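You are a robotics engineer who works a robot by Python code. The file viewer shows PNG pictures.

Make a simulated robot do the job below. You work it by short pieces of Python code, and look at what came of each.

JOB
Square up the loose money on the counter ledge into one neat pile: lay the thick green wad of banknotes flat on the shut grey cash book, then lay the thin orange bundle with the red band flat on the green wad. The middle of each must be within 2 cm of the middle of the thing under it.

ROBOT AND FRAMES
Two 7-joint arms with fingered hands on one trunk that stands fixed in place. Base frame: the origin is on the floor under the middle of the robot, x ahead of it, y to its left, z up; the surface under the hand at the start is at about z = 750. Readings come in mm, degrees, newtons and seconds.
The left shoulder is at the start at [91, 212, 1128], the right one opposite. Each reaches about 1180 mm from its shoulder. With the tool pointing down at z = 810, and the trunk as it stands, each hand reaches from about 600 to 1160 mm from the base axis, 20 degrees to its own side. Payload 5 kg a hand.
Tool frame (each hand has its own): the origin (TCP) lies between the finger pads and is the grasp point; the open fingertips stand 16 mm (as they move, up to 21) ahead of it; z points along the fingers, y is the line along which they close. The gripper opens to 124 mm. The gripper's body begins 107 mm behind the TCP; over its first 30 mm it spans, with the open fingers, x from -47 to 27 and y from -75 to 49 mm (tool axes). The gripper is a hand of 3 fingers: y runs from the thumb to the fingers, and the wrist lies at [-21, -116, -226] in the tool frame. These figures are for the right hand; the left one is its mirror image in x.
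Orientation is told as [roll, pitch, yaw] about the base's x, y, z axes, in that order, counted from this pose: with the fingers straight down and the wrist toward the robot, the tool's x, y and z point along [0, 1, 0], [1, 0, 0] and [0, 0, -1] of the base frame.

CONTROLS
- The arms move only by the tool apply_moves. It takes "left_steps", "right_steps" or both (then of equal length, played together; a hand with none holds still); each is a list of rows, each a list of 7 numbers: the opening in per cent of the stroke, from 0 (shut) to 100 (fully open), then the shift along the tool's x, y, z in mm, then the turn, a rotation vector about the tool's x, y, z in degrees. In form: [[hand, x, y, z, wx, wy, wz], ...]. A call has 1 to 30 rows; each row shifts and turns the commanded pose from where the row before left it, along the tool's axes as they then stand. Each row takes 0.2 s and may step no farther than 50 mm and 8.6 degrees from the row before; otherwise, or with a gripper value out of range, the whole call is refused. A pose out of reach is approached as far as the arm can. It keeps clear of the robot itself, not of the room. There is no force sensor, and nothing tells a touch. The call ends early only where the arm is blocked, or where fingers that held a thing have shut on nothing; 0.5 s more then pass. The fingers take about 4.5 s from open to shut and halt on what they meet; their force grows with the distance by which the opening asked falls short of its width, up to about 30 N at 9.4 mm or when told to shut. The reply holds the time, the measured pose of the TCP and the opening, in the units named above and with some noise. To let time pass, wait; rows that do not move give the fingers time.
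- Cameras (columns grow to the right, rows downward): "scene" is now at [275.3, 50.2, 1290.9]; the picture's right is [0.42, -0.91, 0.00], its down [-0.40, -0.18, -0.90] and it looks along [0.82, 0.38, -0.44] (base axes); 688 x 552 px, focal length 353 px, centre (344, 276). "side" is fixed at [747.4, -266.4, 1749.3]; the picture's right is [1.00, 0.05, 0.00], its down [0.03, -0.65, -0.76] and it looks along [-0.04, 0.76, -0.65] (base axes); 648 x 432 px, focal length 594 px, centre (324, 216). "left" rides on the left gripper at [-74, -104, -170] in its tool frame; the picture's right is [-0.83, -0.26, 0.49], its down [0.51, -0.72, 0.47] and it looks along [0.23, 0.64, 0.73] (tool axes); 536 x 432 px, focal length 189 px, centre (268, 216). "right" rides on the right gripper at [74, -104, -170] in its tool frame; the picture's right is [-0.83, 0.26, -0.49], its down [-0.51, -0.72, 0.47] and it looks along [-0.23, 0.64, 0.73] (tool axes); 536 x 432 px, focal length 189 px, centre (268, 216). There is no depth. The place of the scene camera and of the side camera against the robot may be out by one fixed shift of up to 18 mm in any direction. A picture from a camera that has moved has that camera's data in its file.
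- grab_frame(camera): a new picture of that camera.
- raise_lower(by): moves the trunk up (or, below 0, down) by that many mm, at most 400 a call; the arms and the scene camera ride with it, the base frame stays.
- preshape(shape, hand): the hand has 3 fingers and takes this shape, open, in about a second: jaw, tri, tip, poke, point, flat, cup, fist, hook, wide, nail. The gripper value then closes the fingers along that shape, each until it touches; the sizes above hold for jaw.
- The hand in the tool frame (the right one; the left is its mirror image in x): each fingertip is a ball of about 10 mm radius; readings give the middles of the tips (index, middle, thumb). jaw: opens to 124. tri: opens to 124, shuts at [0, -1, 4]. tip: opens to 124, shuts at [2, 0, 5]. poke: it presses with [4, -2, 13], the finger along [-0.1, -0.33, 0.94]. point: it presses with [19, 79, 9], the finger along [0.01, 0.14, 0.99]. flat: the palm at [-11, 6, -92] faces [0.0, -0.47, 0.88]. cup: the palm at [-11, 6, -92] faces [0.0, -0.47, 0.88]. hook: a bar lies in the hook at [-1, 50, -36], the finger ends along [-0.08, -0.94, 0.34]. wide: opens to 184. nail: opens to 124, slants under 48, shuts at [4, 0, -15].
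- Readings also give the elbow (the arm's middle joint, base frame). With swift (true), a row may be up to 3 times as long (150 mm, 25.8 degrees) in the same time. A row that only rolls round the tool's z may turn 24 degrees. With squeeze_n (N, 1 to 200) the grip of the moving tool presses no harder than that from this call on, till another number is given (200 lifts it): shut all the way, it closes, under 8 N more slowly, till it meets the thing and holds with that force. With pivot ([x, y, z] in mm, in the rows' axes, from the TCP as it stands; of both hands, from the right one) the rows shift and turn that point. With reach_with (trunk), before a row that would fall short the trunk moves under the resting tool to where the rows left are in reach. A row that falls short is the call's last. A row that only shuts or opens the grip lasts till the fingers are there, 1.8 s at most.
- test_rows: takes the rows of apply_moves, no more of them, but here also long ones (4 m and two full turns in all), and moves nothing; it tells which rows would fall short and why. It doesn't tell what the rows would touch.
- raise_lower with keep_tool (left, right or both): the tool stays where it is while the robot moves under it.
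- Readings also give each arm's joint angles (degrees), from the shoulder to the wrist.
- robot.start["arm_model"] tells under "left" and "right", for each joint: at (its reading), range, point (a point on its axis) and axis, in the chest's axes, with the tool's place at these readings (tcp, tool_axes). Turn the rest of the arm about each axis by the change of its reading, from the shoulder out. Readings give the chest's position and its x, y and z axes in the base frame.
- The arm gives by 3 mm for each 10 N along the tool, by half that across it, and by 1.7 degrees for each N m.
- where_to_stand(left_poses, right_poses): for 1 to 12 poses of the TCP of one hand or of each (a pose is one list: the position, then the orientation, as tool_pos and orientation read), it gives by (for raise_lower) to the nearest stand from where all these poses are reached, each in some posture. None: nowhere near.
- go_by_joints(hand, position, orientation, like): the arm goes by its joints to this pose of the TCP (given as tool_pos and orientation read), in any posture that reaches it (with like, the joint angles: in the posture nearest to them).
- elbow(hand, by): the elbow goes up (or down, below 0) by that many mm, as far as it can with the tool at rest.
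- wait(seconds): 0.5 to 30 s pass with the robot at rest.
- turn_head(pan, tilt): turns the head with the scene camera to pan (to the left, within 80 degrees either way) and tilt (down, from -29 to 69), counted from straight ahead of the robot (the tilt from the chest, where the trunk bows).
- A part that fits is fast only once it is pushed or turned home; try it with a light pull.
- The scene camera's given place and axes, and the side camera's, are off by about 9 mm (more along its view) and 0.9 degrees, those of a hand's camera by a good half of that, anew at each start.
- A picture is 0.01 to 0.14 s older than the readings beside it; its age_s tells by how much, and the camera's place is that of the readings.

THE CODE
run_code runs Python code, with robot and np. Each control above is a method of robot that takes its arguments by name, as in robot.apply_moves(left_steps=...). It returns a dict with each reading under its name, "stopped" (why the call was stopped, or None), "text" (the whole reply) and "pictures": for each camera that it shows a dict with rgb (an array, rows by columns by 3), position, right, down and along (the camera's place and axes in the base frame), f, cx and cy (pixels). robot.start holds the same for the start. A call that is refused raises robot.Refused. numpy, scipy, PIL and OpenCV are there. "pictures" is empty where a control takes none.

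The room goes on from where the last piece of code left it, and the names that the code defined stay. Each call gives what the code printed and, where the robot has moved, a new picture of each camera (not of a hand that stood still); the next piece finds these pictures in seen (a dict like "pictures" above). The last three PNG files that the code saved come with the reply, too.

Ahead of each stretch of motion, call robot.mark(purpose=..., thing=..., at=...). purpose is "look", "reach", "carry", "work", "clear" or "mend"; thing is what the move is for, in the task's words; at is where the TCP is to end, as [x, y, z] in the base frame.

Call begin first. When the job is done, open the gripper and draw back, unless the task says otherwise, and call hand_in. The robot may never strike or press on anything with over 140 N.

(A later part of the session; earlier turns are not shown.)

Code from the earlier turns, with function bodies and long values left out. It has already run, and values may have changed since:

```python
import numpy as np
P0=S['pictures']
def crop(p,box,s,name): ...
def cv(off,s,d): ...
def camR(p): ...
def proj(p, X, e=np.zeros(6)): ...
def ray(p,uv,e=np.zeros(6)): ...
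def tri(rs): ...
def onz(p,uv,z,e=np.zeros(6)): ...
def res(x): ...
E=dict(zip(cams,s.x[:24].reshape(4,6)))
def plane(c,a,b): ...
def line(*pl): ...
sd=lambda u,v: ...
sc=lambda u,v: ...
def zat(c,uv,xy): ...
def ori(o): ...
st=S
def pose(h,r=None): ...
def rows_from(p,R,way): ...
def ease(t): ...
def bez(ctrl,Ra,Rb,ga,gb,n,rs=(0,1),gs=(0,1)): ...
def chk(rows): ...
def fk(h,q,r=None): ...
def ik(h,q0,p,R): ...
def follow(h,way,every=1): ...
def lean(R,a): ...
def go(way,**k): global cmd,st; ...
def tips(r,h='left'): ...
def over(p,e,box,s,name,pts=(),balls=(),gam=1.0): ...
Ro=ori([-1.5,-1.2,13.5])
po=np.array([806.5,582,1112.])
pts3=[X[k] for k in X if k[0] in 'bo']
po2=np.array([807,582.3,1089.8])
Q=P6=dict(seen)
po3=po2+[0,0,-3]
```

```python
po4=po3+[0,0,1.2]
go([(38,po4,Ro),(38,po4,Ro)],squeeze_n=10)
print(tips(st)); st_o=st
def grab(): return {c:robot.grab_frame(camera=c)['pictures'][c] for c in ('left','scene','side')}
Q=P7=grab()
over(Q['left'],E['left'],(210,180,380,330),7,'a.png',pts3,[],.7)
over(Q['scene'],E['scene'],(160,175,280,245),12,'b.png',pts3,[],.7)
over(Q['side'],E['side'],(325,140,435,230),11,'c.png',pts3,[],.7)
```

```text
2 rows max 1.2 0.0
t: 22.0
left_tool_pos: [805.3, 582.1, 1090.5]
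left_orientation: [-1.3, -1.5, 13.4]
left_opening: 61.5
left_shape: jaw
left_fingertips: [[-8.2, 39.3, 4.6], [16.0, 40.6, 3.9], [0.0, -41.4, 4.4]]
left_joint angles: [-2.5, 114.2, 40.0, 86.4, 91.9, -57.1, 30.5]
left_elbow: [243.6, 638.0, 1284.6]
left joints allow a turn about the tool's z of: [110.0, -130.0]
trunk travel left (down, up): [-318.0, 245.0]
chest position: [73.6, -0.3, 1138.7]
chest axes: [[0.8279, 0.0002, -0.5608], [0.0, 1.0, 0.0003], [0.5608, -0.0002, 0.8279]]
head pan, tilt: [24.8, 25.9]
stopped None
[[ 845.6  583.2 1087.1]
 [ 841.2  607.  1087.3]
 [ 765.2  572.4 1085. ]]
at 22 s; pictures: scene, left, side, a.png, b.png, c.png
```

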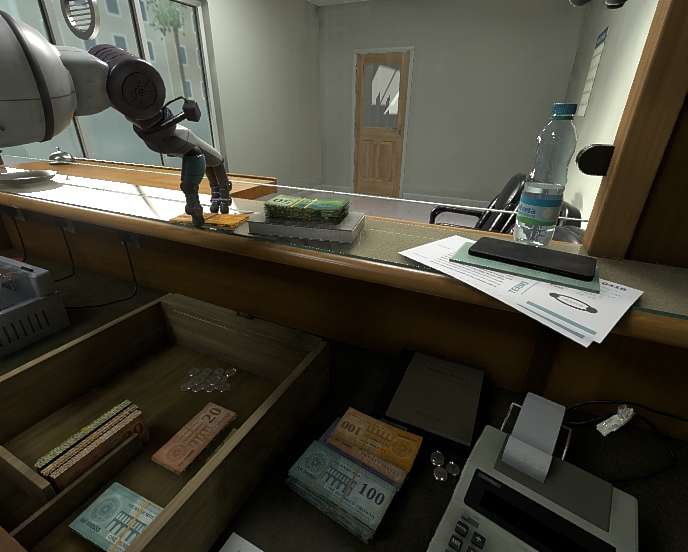

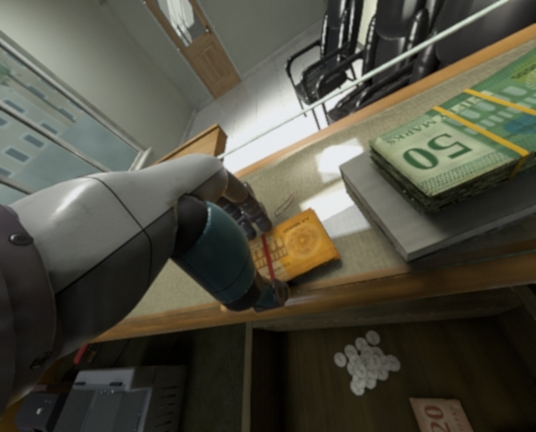

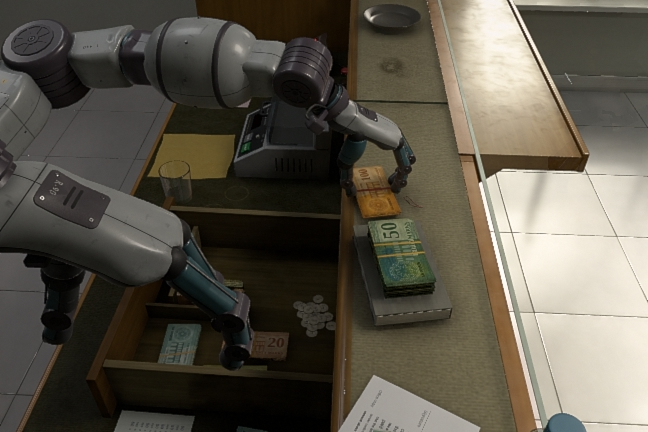

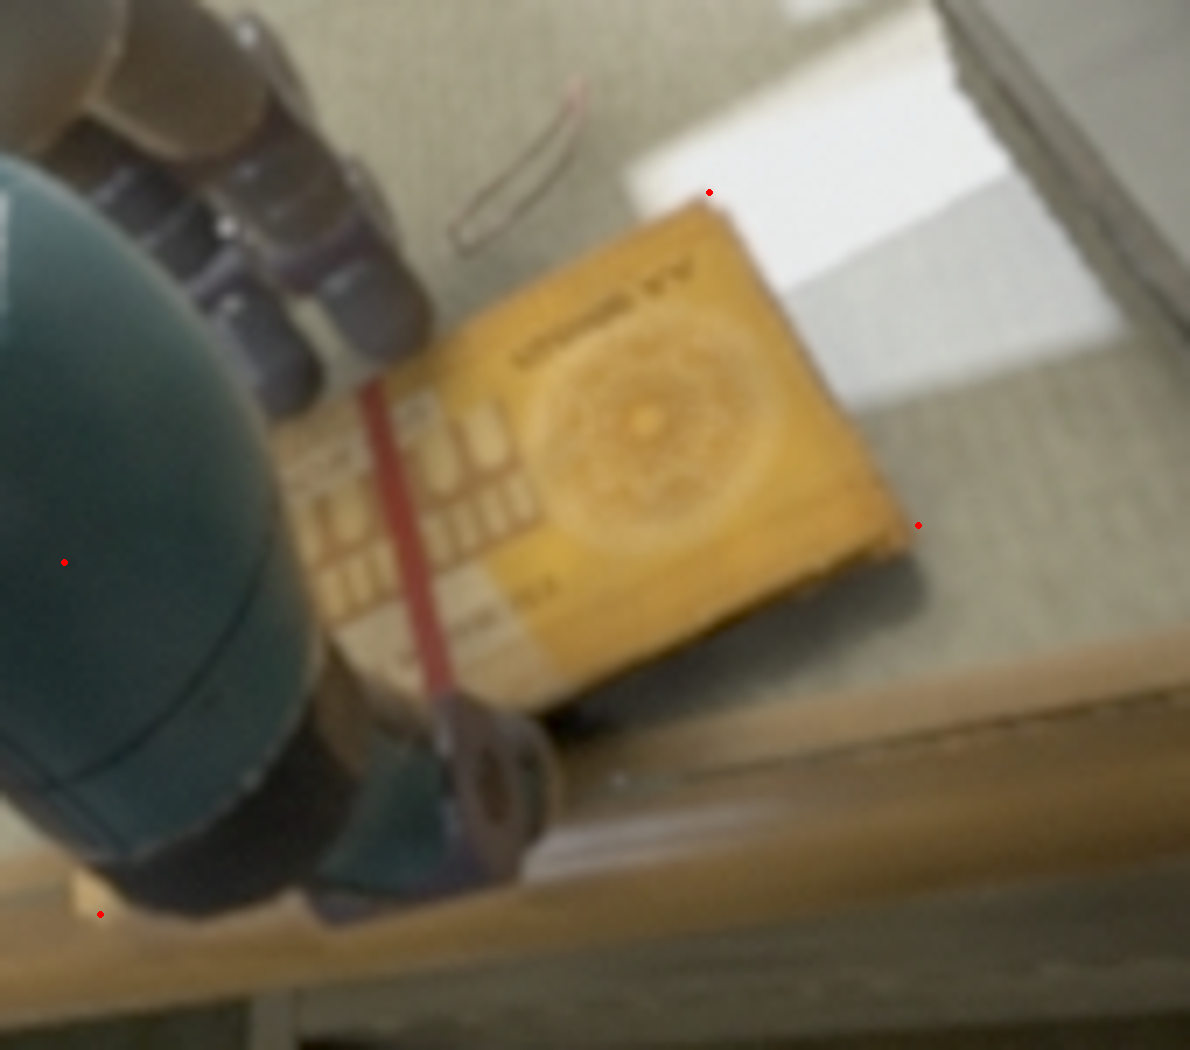

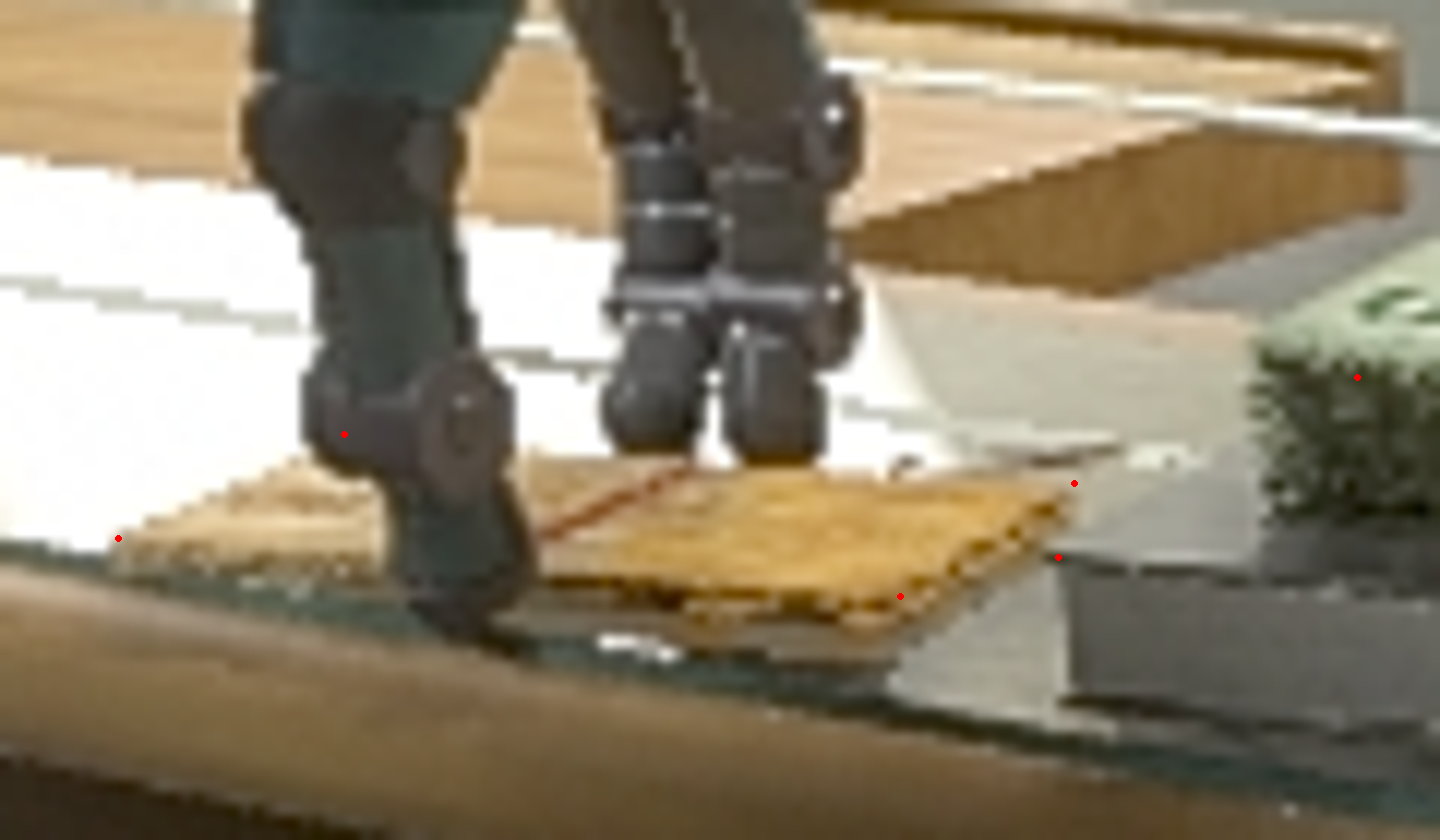

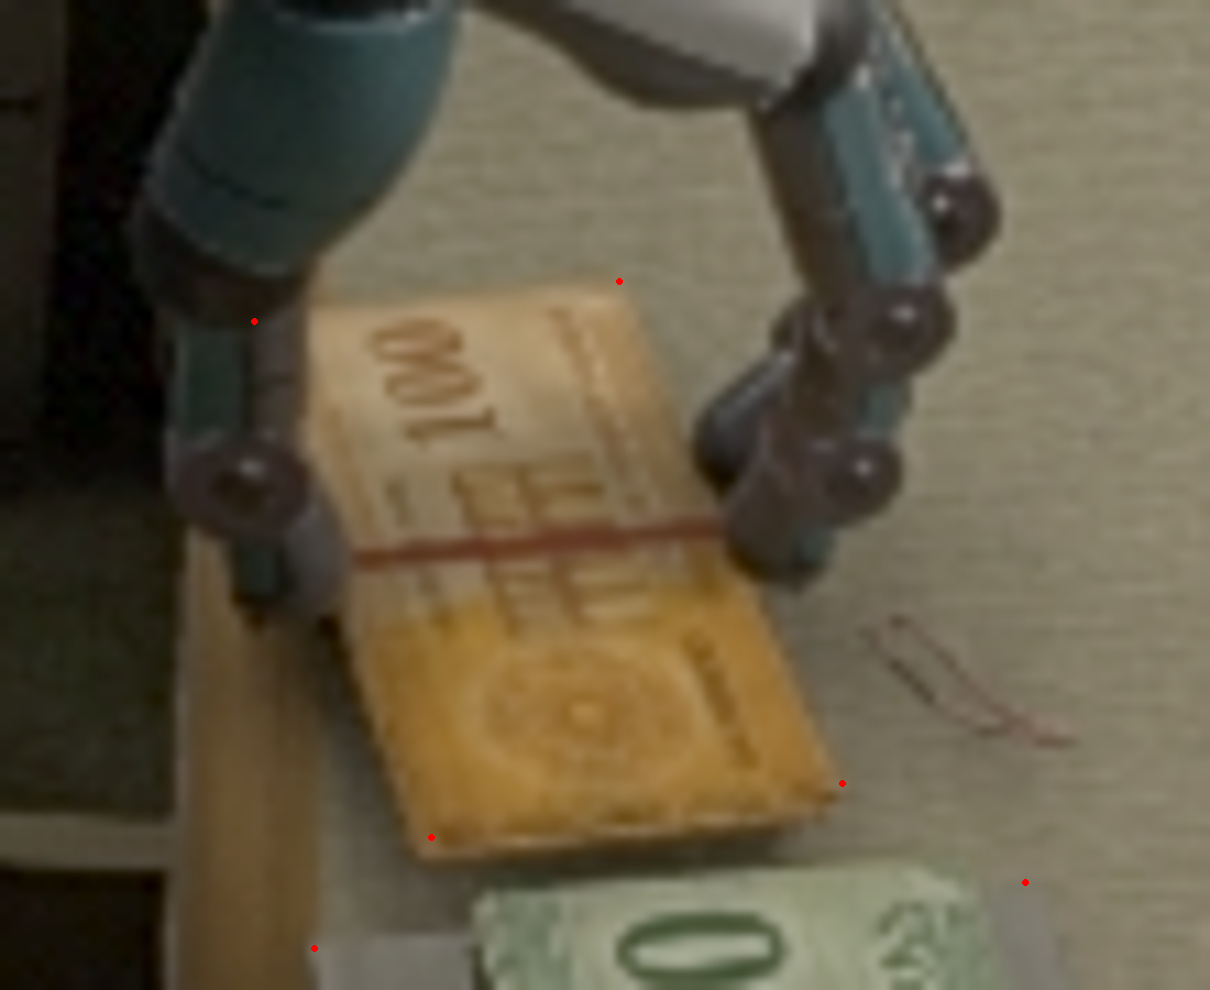

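```python
robot.mark(purpose='carry',thing='thin orange bundle with the red band',at=[842,377,1141])
go([(38,po4+[0,0,d],Ro) for d in (2,6,12,18)])
print(tips(st))
Q=P8=grab()
over(Q['left'],E['left'],(210,180,380,330),7,'a.png',[],[],.7)
over(Q['scene'],E['scene'],(160,175,280,245),12,'b.png',[],[],.7)
```

```text
4 rows max 6.0 0.0
t: 23.1
left_tool_pos: [805.4, 583.2, 1105.9]
left_orientation: [-1.4, -1.4, 13.4]
left_opening: 49.6
left_shape: jaw
left_fingertips: [[-8.0, 33.6, 4.2], [14.7, 34.9, 4.7], [0.1, -33.3, 3.2]]
left_joint angles: [-1.8, 114.8, 40.5, 85.4, 93.2, -58.4, 29.6]
left_elbow: [244.8, 636.5, 1290.0]
left joints allow a turn about the tool's z of: [110.0, -130.0]
trunk travel left (down, up): [-318.0, 246.0]
chest position: [73.8, -0.2, 1138.6]
chest axes: [[0.8278, 0.0001, -0.561], [0.0, 1.0, 0.0001], [0.561, -0.0001, 0.8278]]
head pan, tilt: [24.8, 25.9]
stopped in row 4 (left hand): the held thing left the tool; the commanded pose is now the measured one
stopped stopped in row 4 (left hand): the held thing left the tool; the commanded pose is now the measured one
[[ 840.   583.1 1102.7]
 [ 836.1  605.5 1101.7]
 [ 773.1  575.5 1101.9]]
at 23 s; pictures: scene, left, side, a.png, b.png
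```

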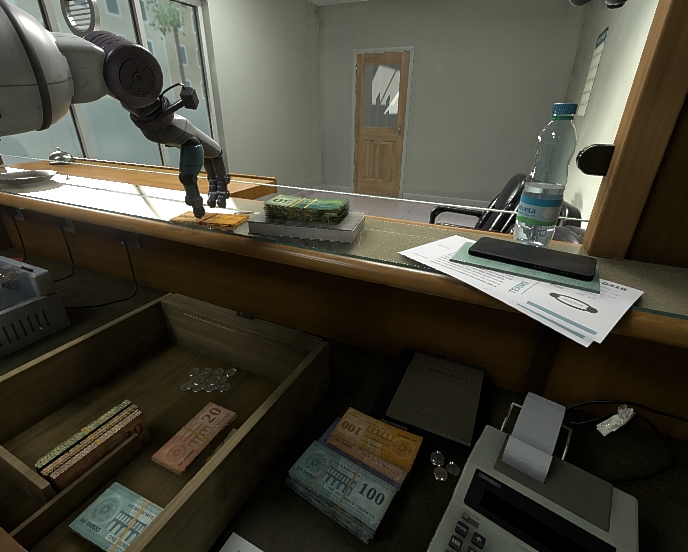

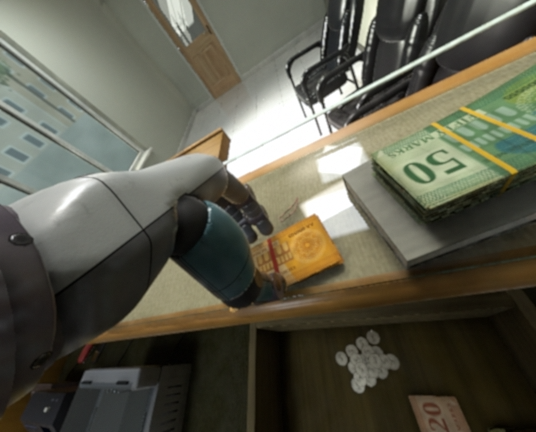

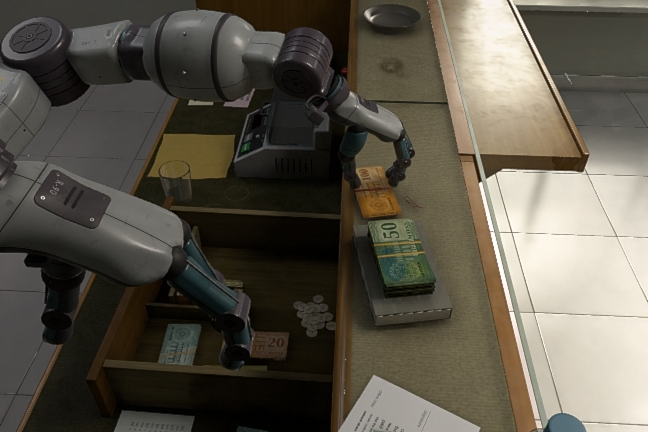

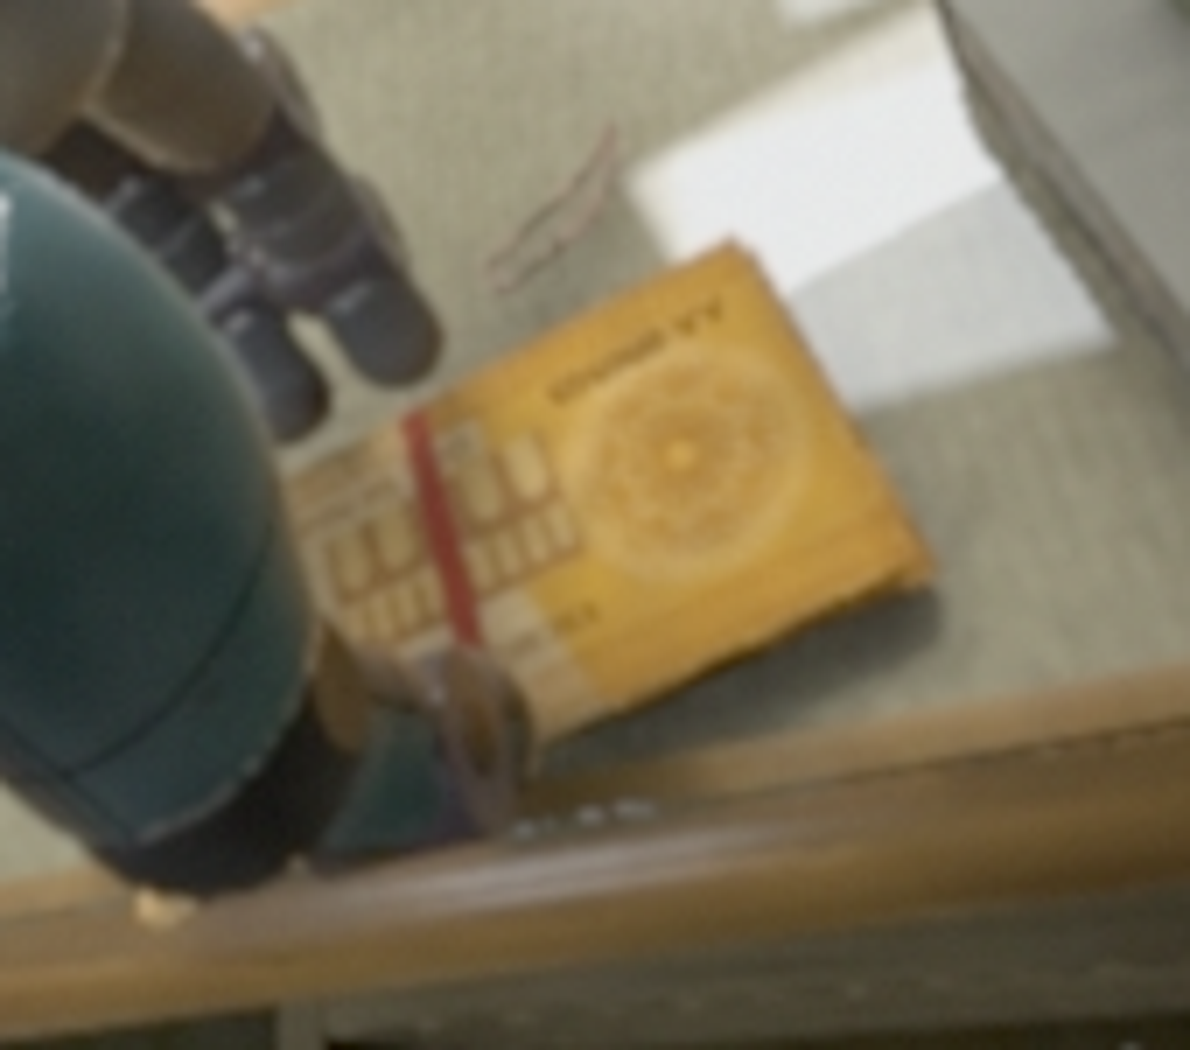

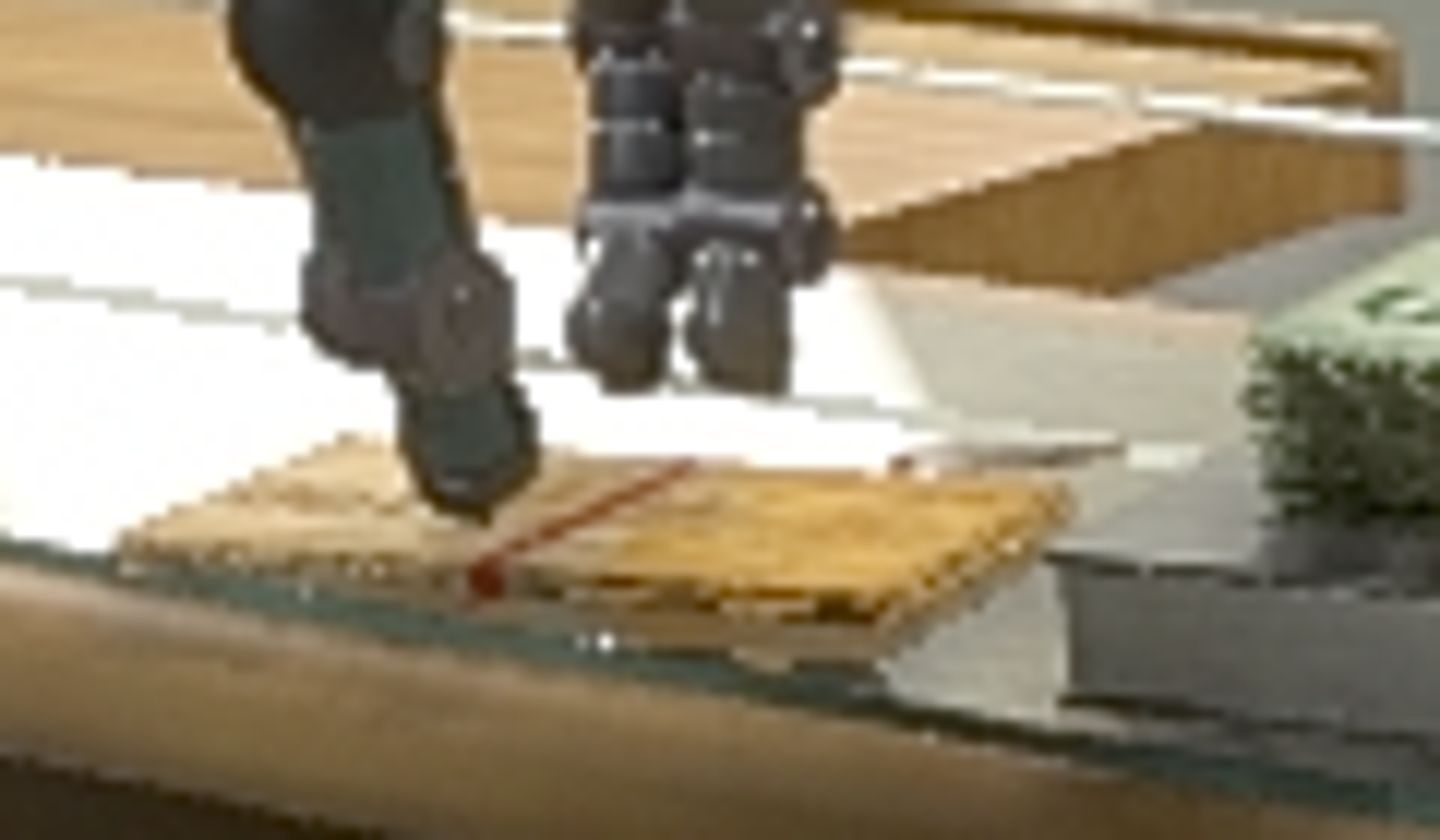

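```python
cmd=list(pose('left'))
lf=lambda u,v:(210+u/7,180+v/7)
for nm,uv,z in [('felt',[(590,765),(1190,665)],1071),('dark',[(600,810),(1190,730)],1076),('sil',[(300,1015),(1190,960)],1055)]:
    print(nm,[onz(P8['left'],lf(*u),z,E['left']) for u in uv])
print('side sil',[onz(P0['side'],sd(*u),1055,E['side']) for u in [(120,0),(97,600),(66,1350)]])
print('side felt',[onz(P0['side'],sd(*u),1071,E['side']) for u in [(180,0),(155,1150)]])
print('side glints',[onz(P0['side'],sd(*u),1076,E['side']) for u in [(127,1047),(122,1210)]])
s2=lambda u,v:(160+u/12,175+v/12)
print('scene glass top',[onz(P8['scene'],s2(*u),1076,E['scene']) for u in [(0,538),(900,688),(1400,775)]])
print('scene glass bot',[onz(P8['scene'],s2(*u),1071,E['scene']) for u in [(0,562),(900,722),(1400,812)]])
def avg(c,n=6):
    f=[robot.grab_frame(camera=c)['pictures'][c] for i in range(n)]; a=dict(f[0]); a['rgb']=np.mean([x['rgb'] for x in f],0).astype(np.uint8); return a
A={c:avg(c) for c in ('left','scene','side')}
L=[np.array([x,y,z]) for x,z in [(771,1071),(763,1076),(745,1055)] for y in range(420,700,30)]
over(A['left'],E['left'],(200,190,440,350),6,'a.png',L,[],.6)
over(A['scene'],E['scene'],(150,180,300,265),10,'b.png',L,[],.6)
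over(A['side'],E['side'],(325,140,435,230),12,'c.png',L,[],.5)
```

```text
felt [array([ 775.1,  569.6, 1071. ]), array([ 773. ,  482.3, 1071. ])]
dark [array([ 766.9,  567.1, 1076. ]), array([ 763.8,  485.4, 1076. ])]
sil [array([ 747.6,  634.7, 1055. ]), array([ 740.5,  495. , 1055. ])]
side sil [array([ 748.3,  748.3, 1055. ]), array([ 749.7,  403.3, 1055. ]), array([ 750.2,  136.8, 1055. ])]
side felt [array([ 772.5,  725.9, 1071. ]), array([ 771.5,  186.4, 1071. ])]
side glints [array([ 763.3,  215. , 1076. ]), array([ 763.2,  164.6, 1076. ])]
scene glass top [array([ 764.4,  679.1, 1076. ]), array([ 768.2,  491.5, 1076. ]), array([ 768.7,  400.7, 1076. ])]
scene glass bot [array([ 765.8,  682.3, 1071. ]), array([ 766.8,  491.2, 1071. ]), array([ 766.9,  399.9, 1071. ])]
at 23 s; pictures: a.png, b.png, c.png
```

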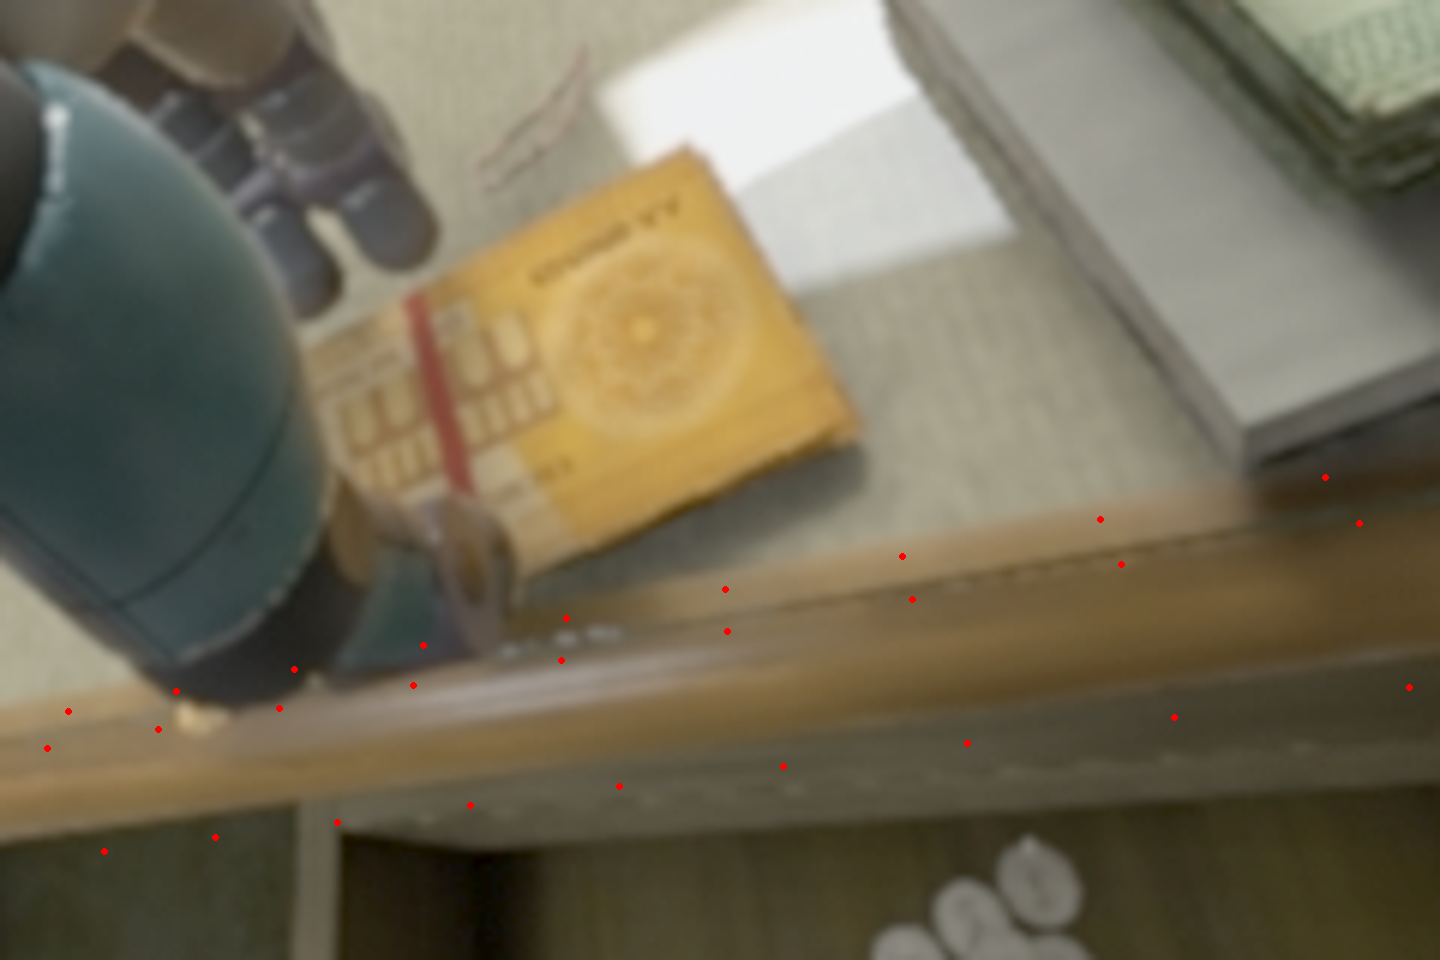

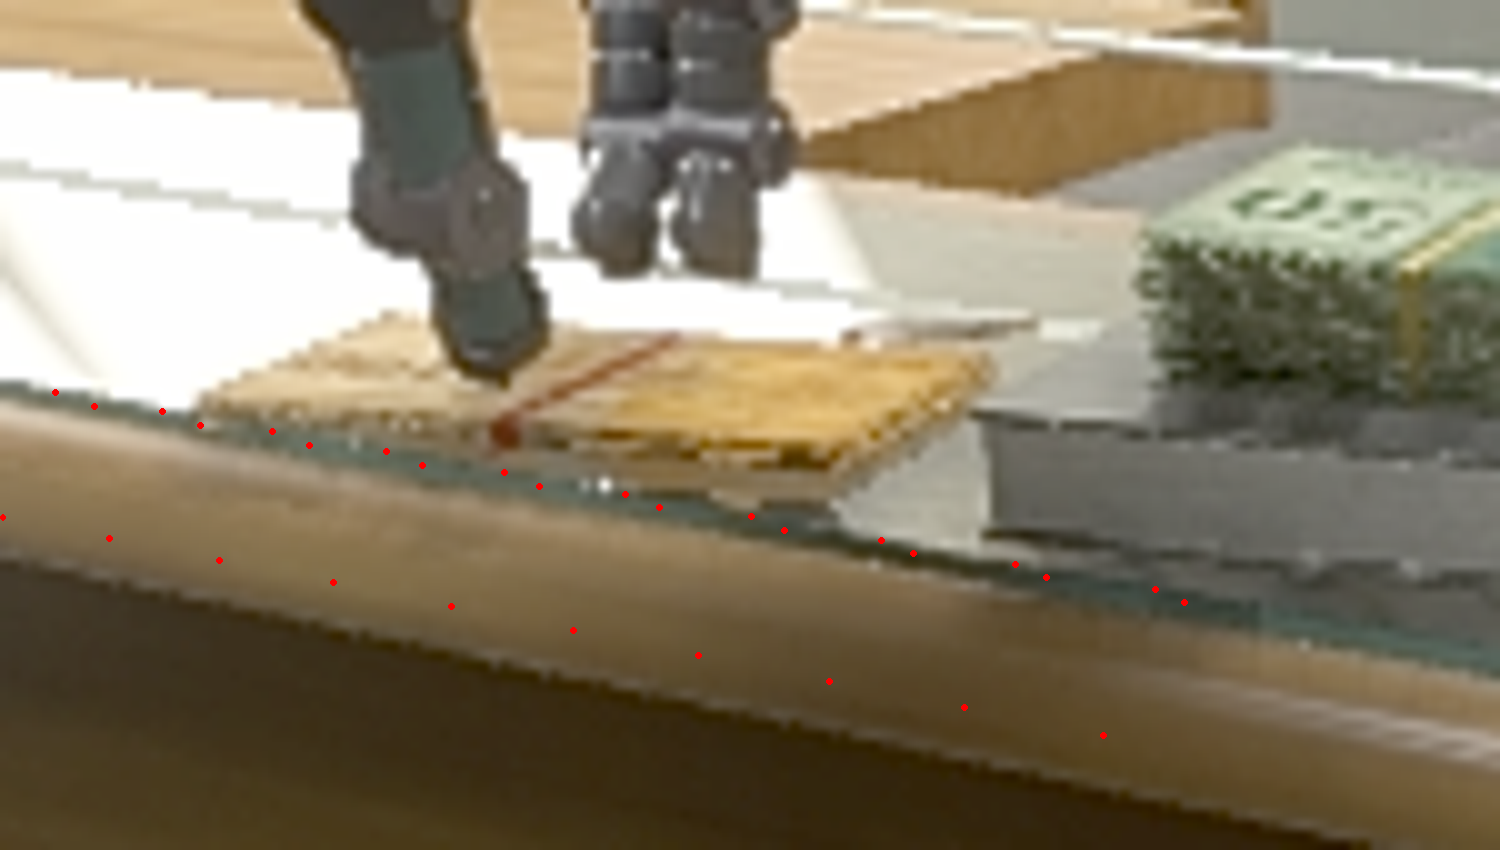

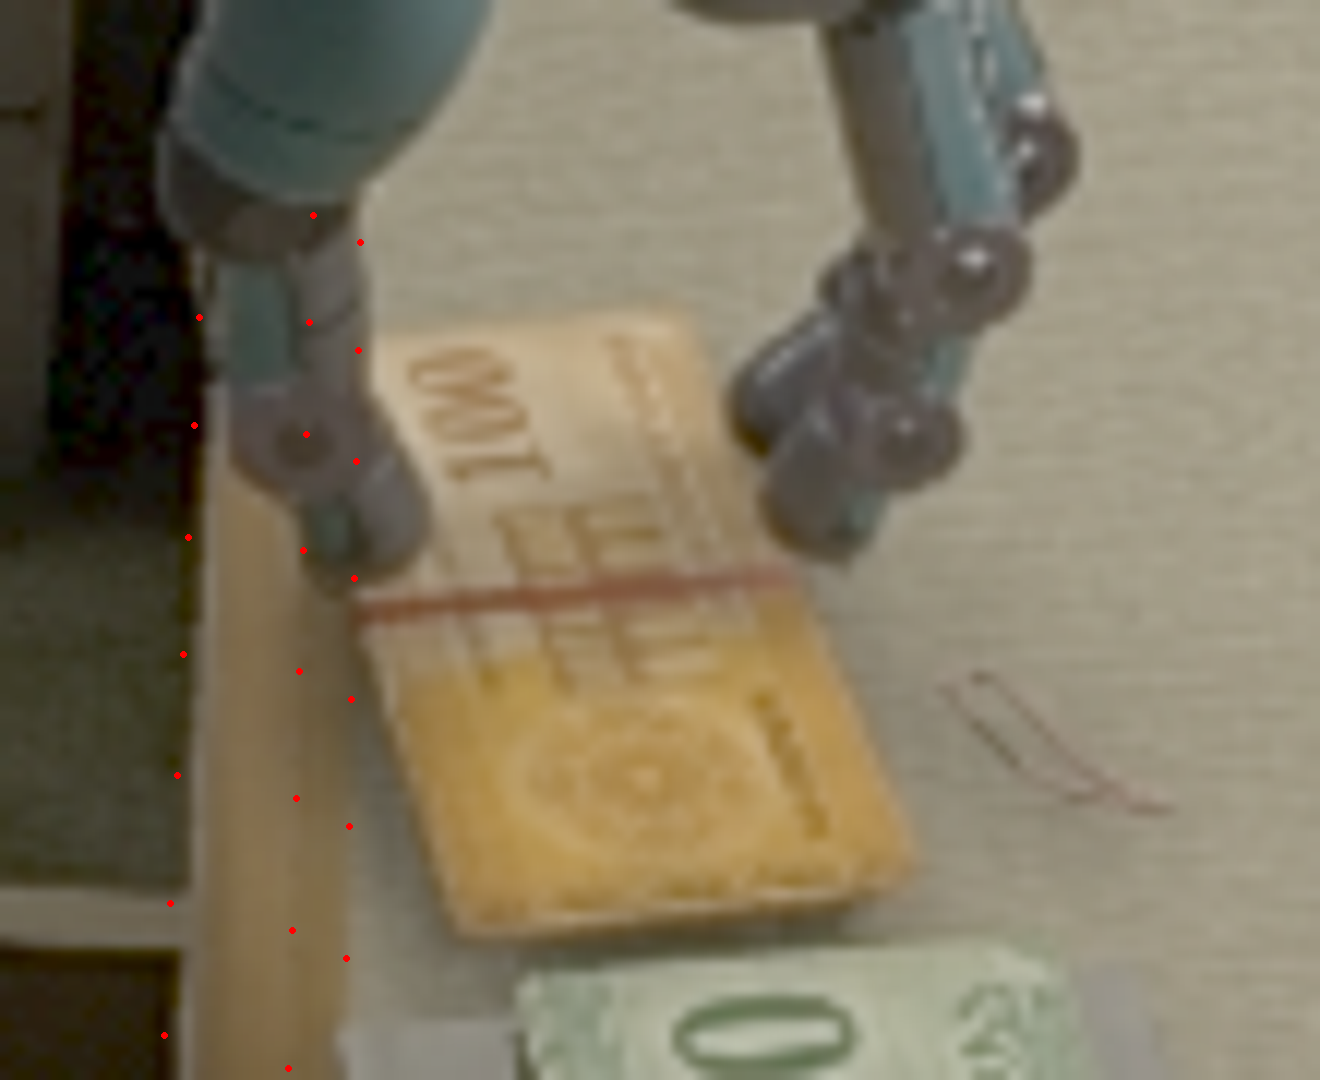

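```python
c0=np.array([805.3,583.6]); c1=np.array([783.,583.]); sO=39; zs=1088.8
def swing(t,z=zs):
    yaw=13.5+(95-13.5)*t; c=c0+(c1-c0)*t; a=np.radians(yaw)
    return np.array([c[0]-sO*np.sin(a),c[1]+sO*np.cos(a),z]),ori([-1,-2.2,yaw])
q0,Q0=swing(0)
wa=bez([cmd[0],q0+[0,0,19],q0+[0,0,19],q0],cmd[1],Q0,61,61,9)
ws=[(48.5,)+swing(ease(i/18)) for i in range(1,19)]
t=robot.test_rows(left_steps=rows_from(cmd[0],cmd[1],wa[-1:]+ws+[(48,)+swing(1,1082),(48,)+swing(1,1150),(48,np.array([835,416,1160.]),ori([-1,-1,10.5]))]))['text']; print(t)
if t.startswith('every'):
    robot.mark(purpose='mend',thing='thin orange bundle with the red band',at=[float(v) for v in q0])
    go(wa+[(48.5,q0,Q0)],squeeze_n=4)
    print(q0,tips(st))
    Q=P9=grab()
    over(Q['left'],E['left'],(210,170,400,330),7,'a.png',[],[],.7)
    over(Q['scene'],E['scene'],(150,175,270,245),12,'b.png',[],[],.7)
    over(Q['side'],E['side'],(325,140,435,230),11,'c.png',[],[],.6)
```

```text
every row is in reach
left fingertips at the last pose, as now bent (base frame): [[870.0, 415.0, 1155.0], [867.0, 438.0, 1156.0], [802.0, 410.0, 1156.0]]
10 rows max 8.8 0.1
t: 26.4
left_tool_pos: [796.1, 621.2, 1090.6]
left_orientation: [-1.2, -2.4, 13.3]
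left_opening: 60.9
left_shape: jaw
left_fingertips: [[-7.8, 39.3, 5.4], [14.1, 41.1, 4.9], [-0.3, -39.8, 3.0]]
left_joint angles: [-1.4, 111.6, 39.5, 84.6, 92.0, -56.9, 26.2]
left_elbow: [226.1, 649.8, 1270.2]
left joints allow a turn about the tool's z of: [110.0, -140.0]
trunk travel left (down, up): [-318.0, 246.0]
chest position: [73.8, -0.2, 1138.6]
chest axes: [[0.8278, 0.0001, -0.561], [0.0, 1.0, 0.0002], [0.561, -0.0001, 0.8278]]
head pan, tilt: [24.8, 25.9]
stopped None
[ 796.2  621.5 1088.8] [[ 836.3  622.6 1087. ]
 [ 833.1  644.3 1087.1]
 [ 757.6  611.7 1085.9]]
at 26 s; pictures: scene, left, side, a.png, b.png, c.png
```

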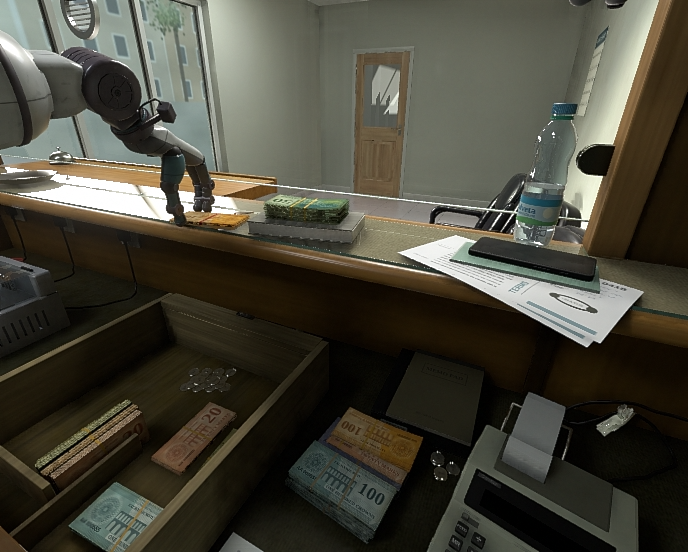

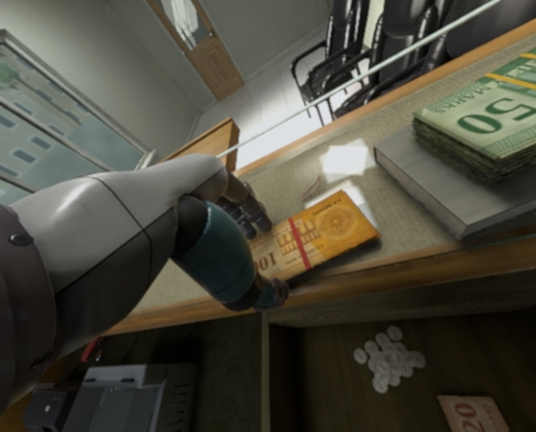

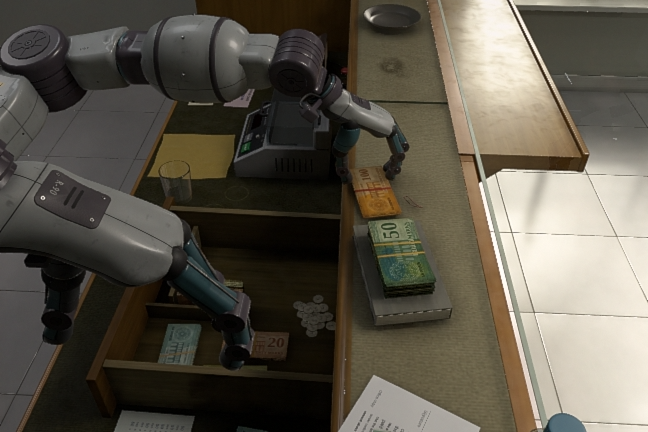

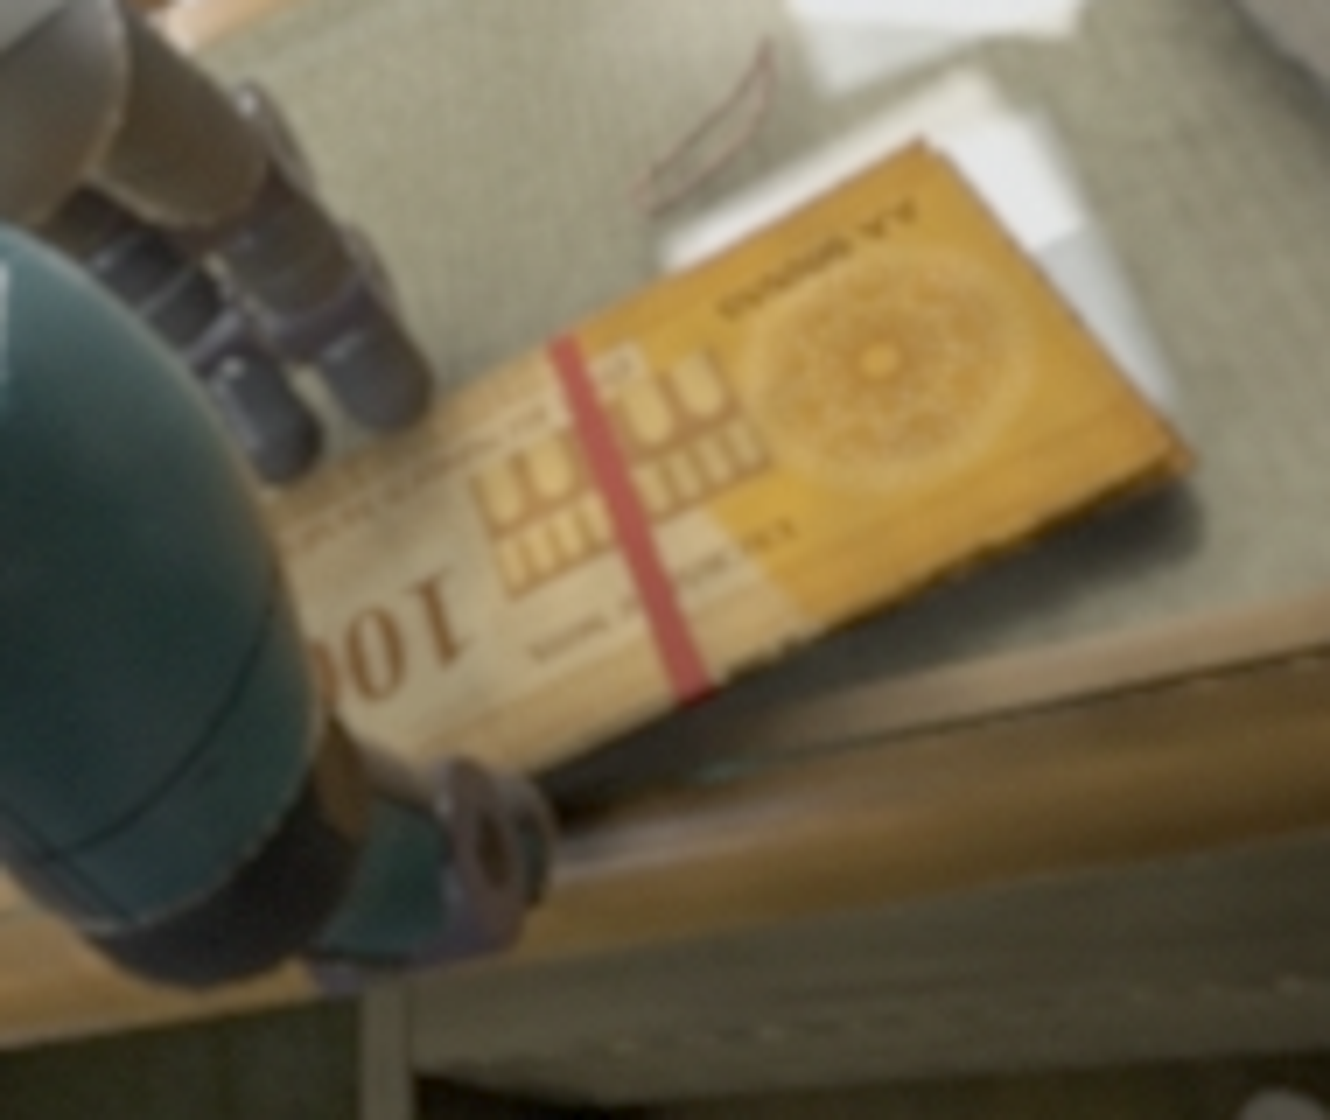

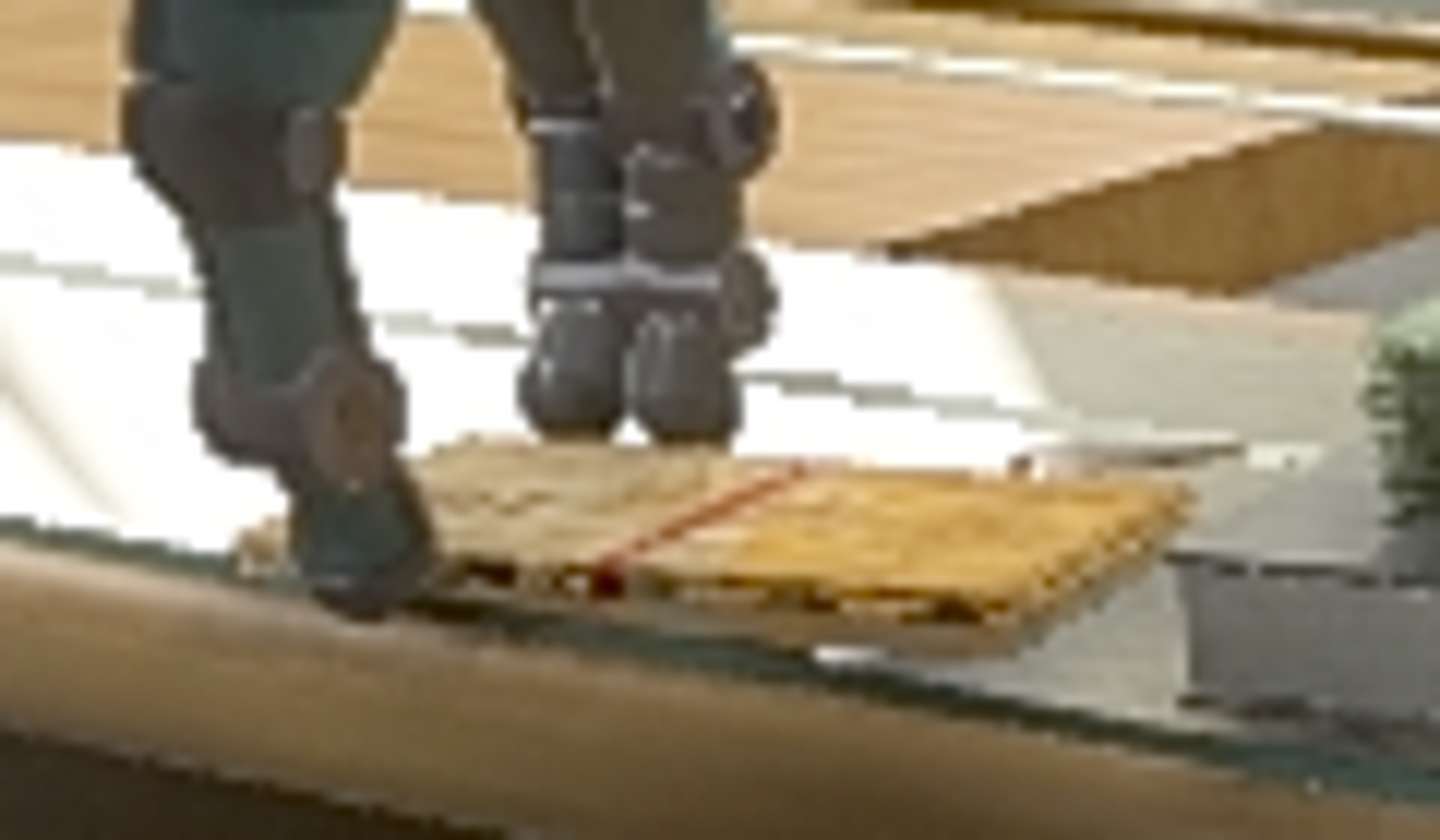

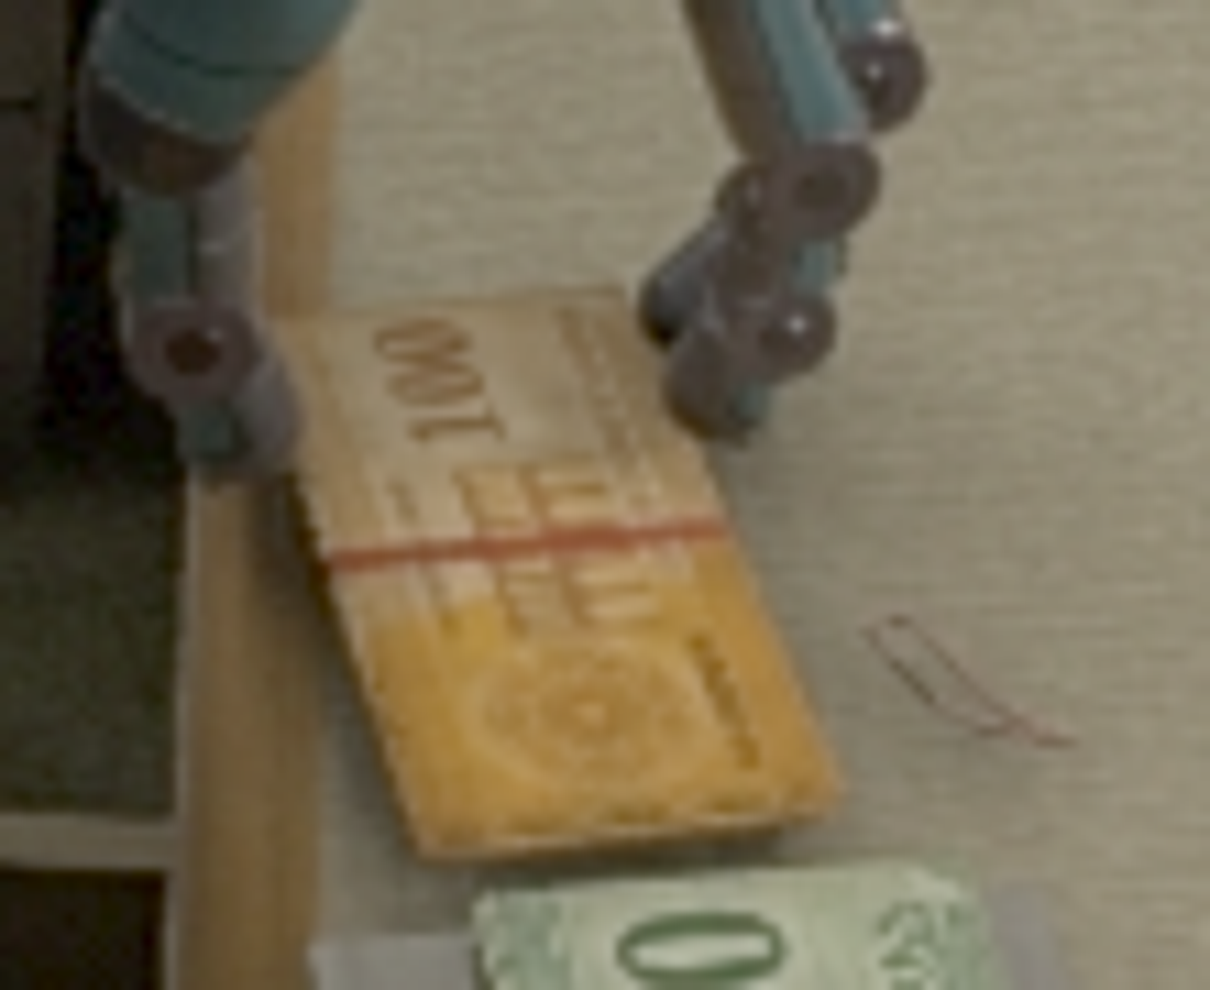

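```python
robot.mark(purpose='mend',thing='thin orange bundle with the red band',at=[float(v) for v in swing(1)[0]])
ts=[.02,.07,.14,.22,.30,.38,.45,.50,.52]
go([(48.5,)+swing(t,1089.0) for t in ts])
print(cmd[0],tips(st))
def views():
    Q=grab()
    over(Q['left'],E['left'],(210,170,400,330),7,'a.png',[],[],.7)
    over(Q['scene'],E['scene'],(150,175,270,245),12,'b.png',[],[],.7)
    over(Q['side'],E['side'],(305,140,435,230),10,'c.png',[],[],.6)
    return Q
P10=views()
```

```text
9 rows max 6.1 6.5
t: 28.8
left_tool_pos: [761.2, 606.4, 1088.9]
left_orientation: [-1.0, -2.1, 55.9]
left_opening: 60.6
left_shape: jaw
left_fingertips: [[-8.9, 40.3, 4.5], [16.1, 41.3, 5.6], [0.0, -40.8, 3.8]]
left_joint angles: [3.4, 118.2, 32.3, 93.9, 75.6, -76.8, 80.1]
left_elbow: [241.4, 623.2, 1320.7]
left joints allow a turn about the tool's z of: [170.0, -110.0]
trunk travel left (down, up): [-318.0, 246.0]
chest position: [73.8, -0.2, 1138.6]
chest axes: [[0.8278, 0.0, -0.561], [0.0001, 1.0, 0.0002], [0.561, -0.0002, 0.8278]]
head pan, tilt: [24.8, 25.9]
stopped None
[ 761.4  605.2 1089. ] [[ 791.3  634.8 1086. ]
 [ 771.2  649.7 1084.5]
 [ 738.5  572.7 1083.6]]
at 29 s; pictures: scene, left, side, a.png, b.png, c.png
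```

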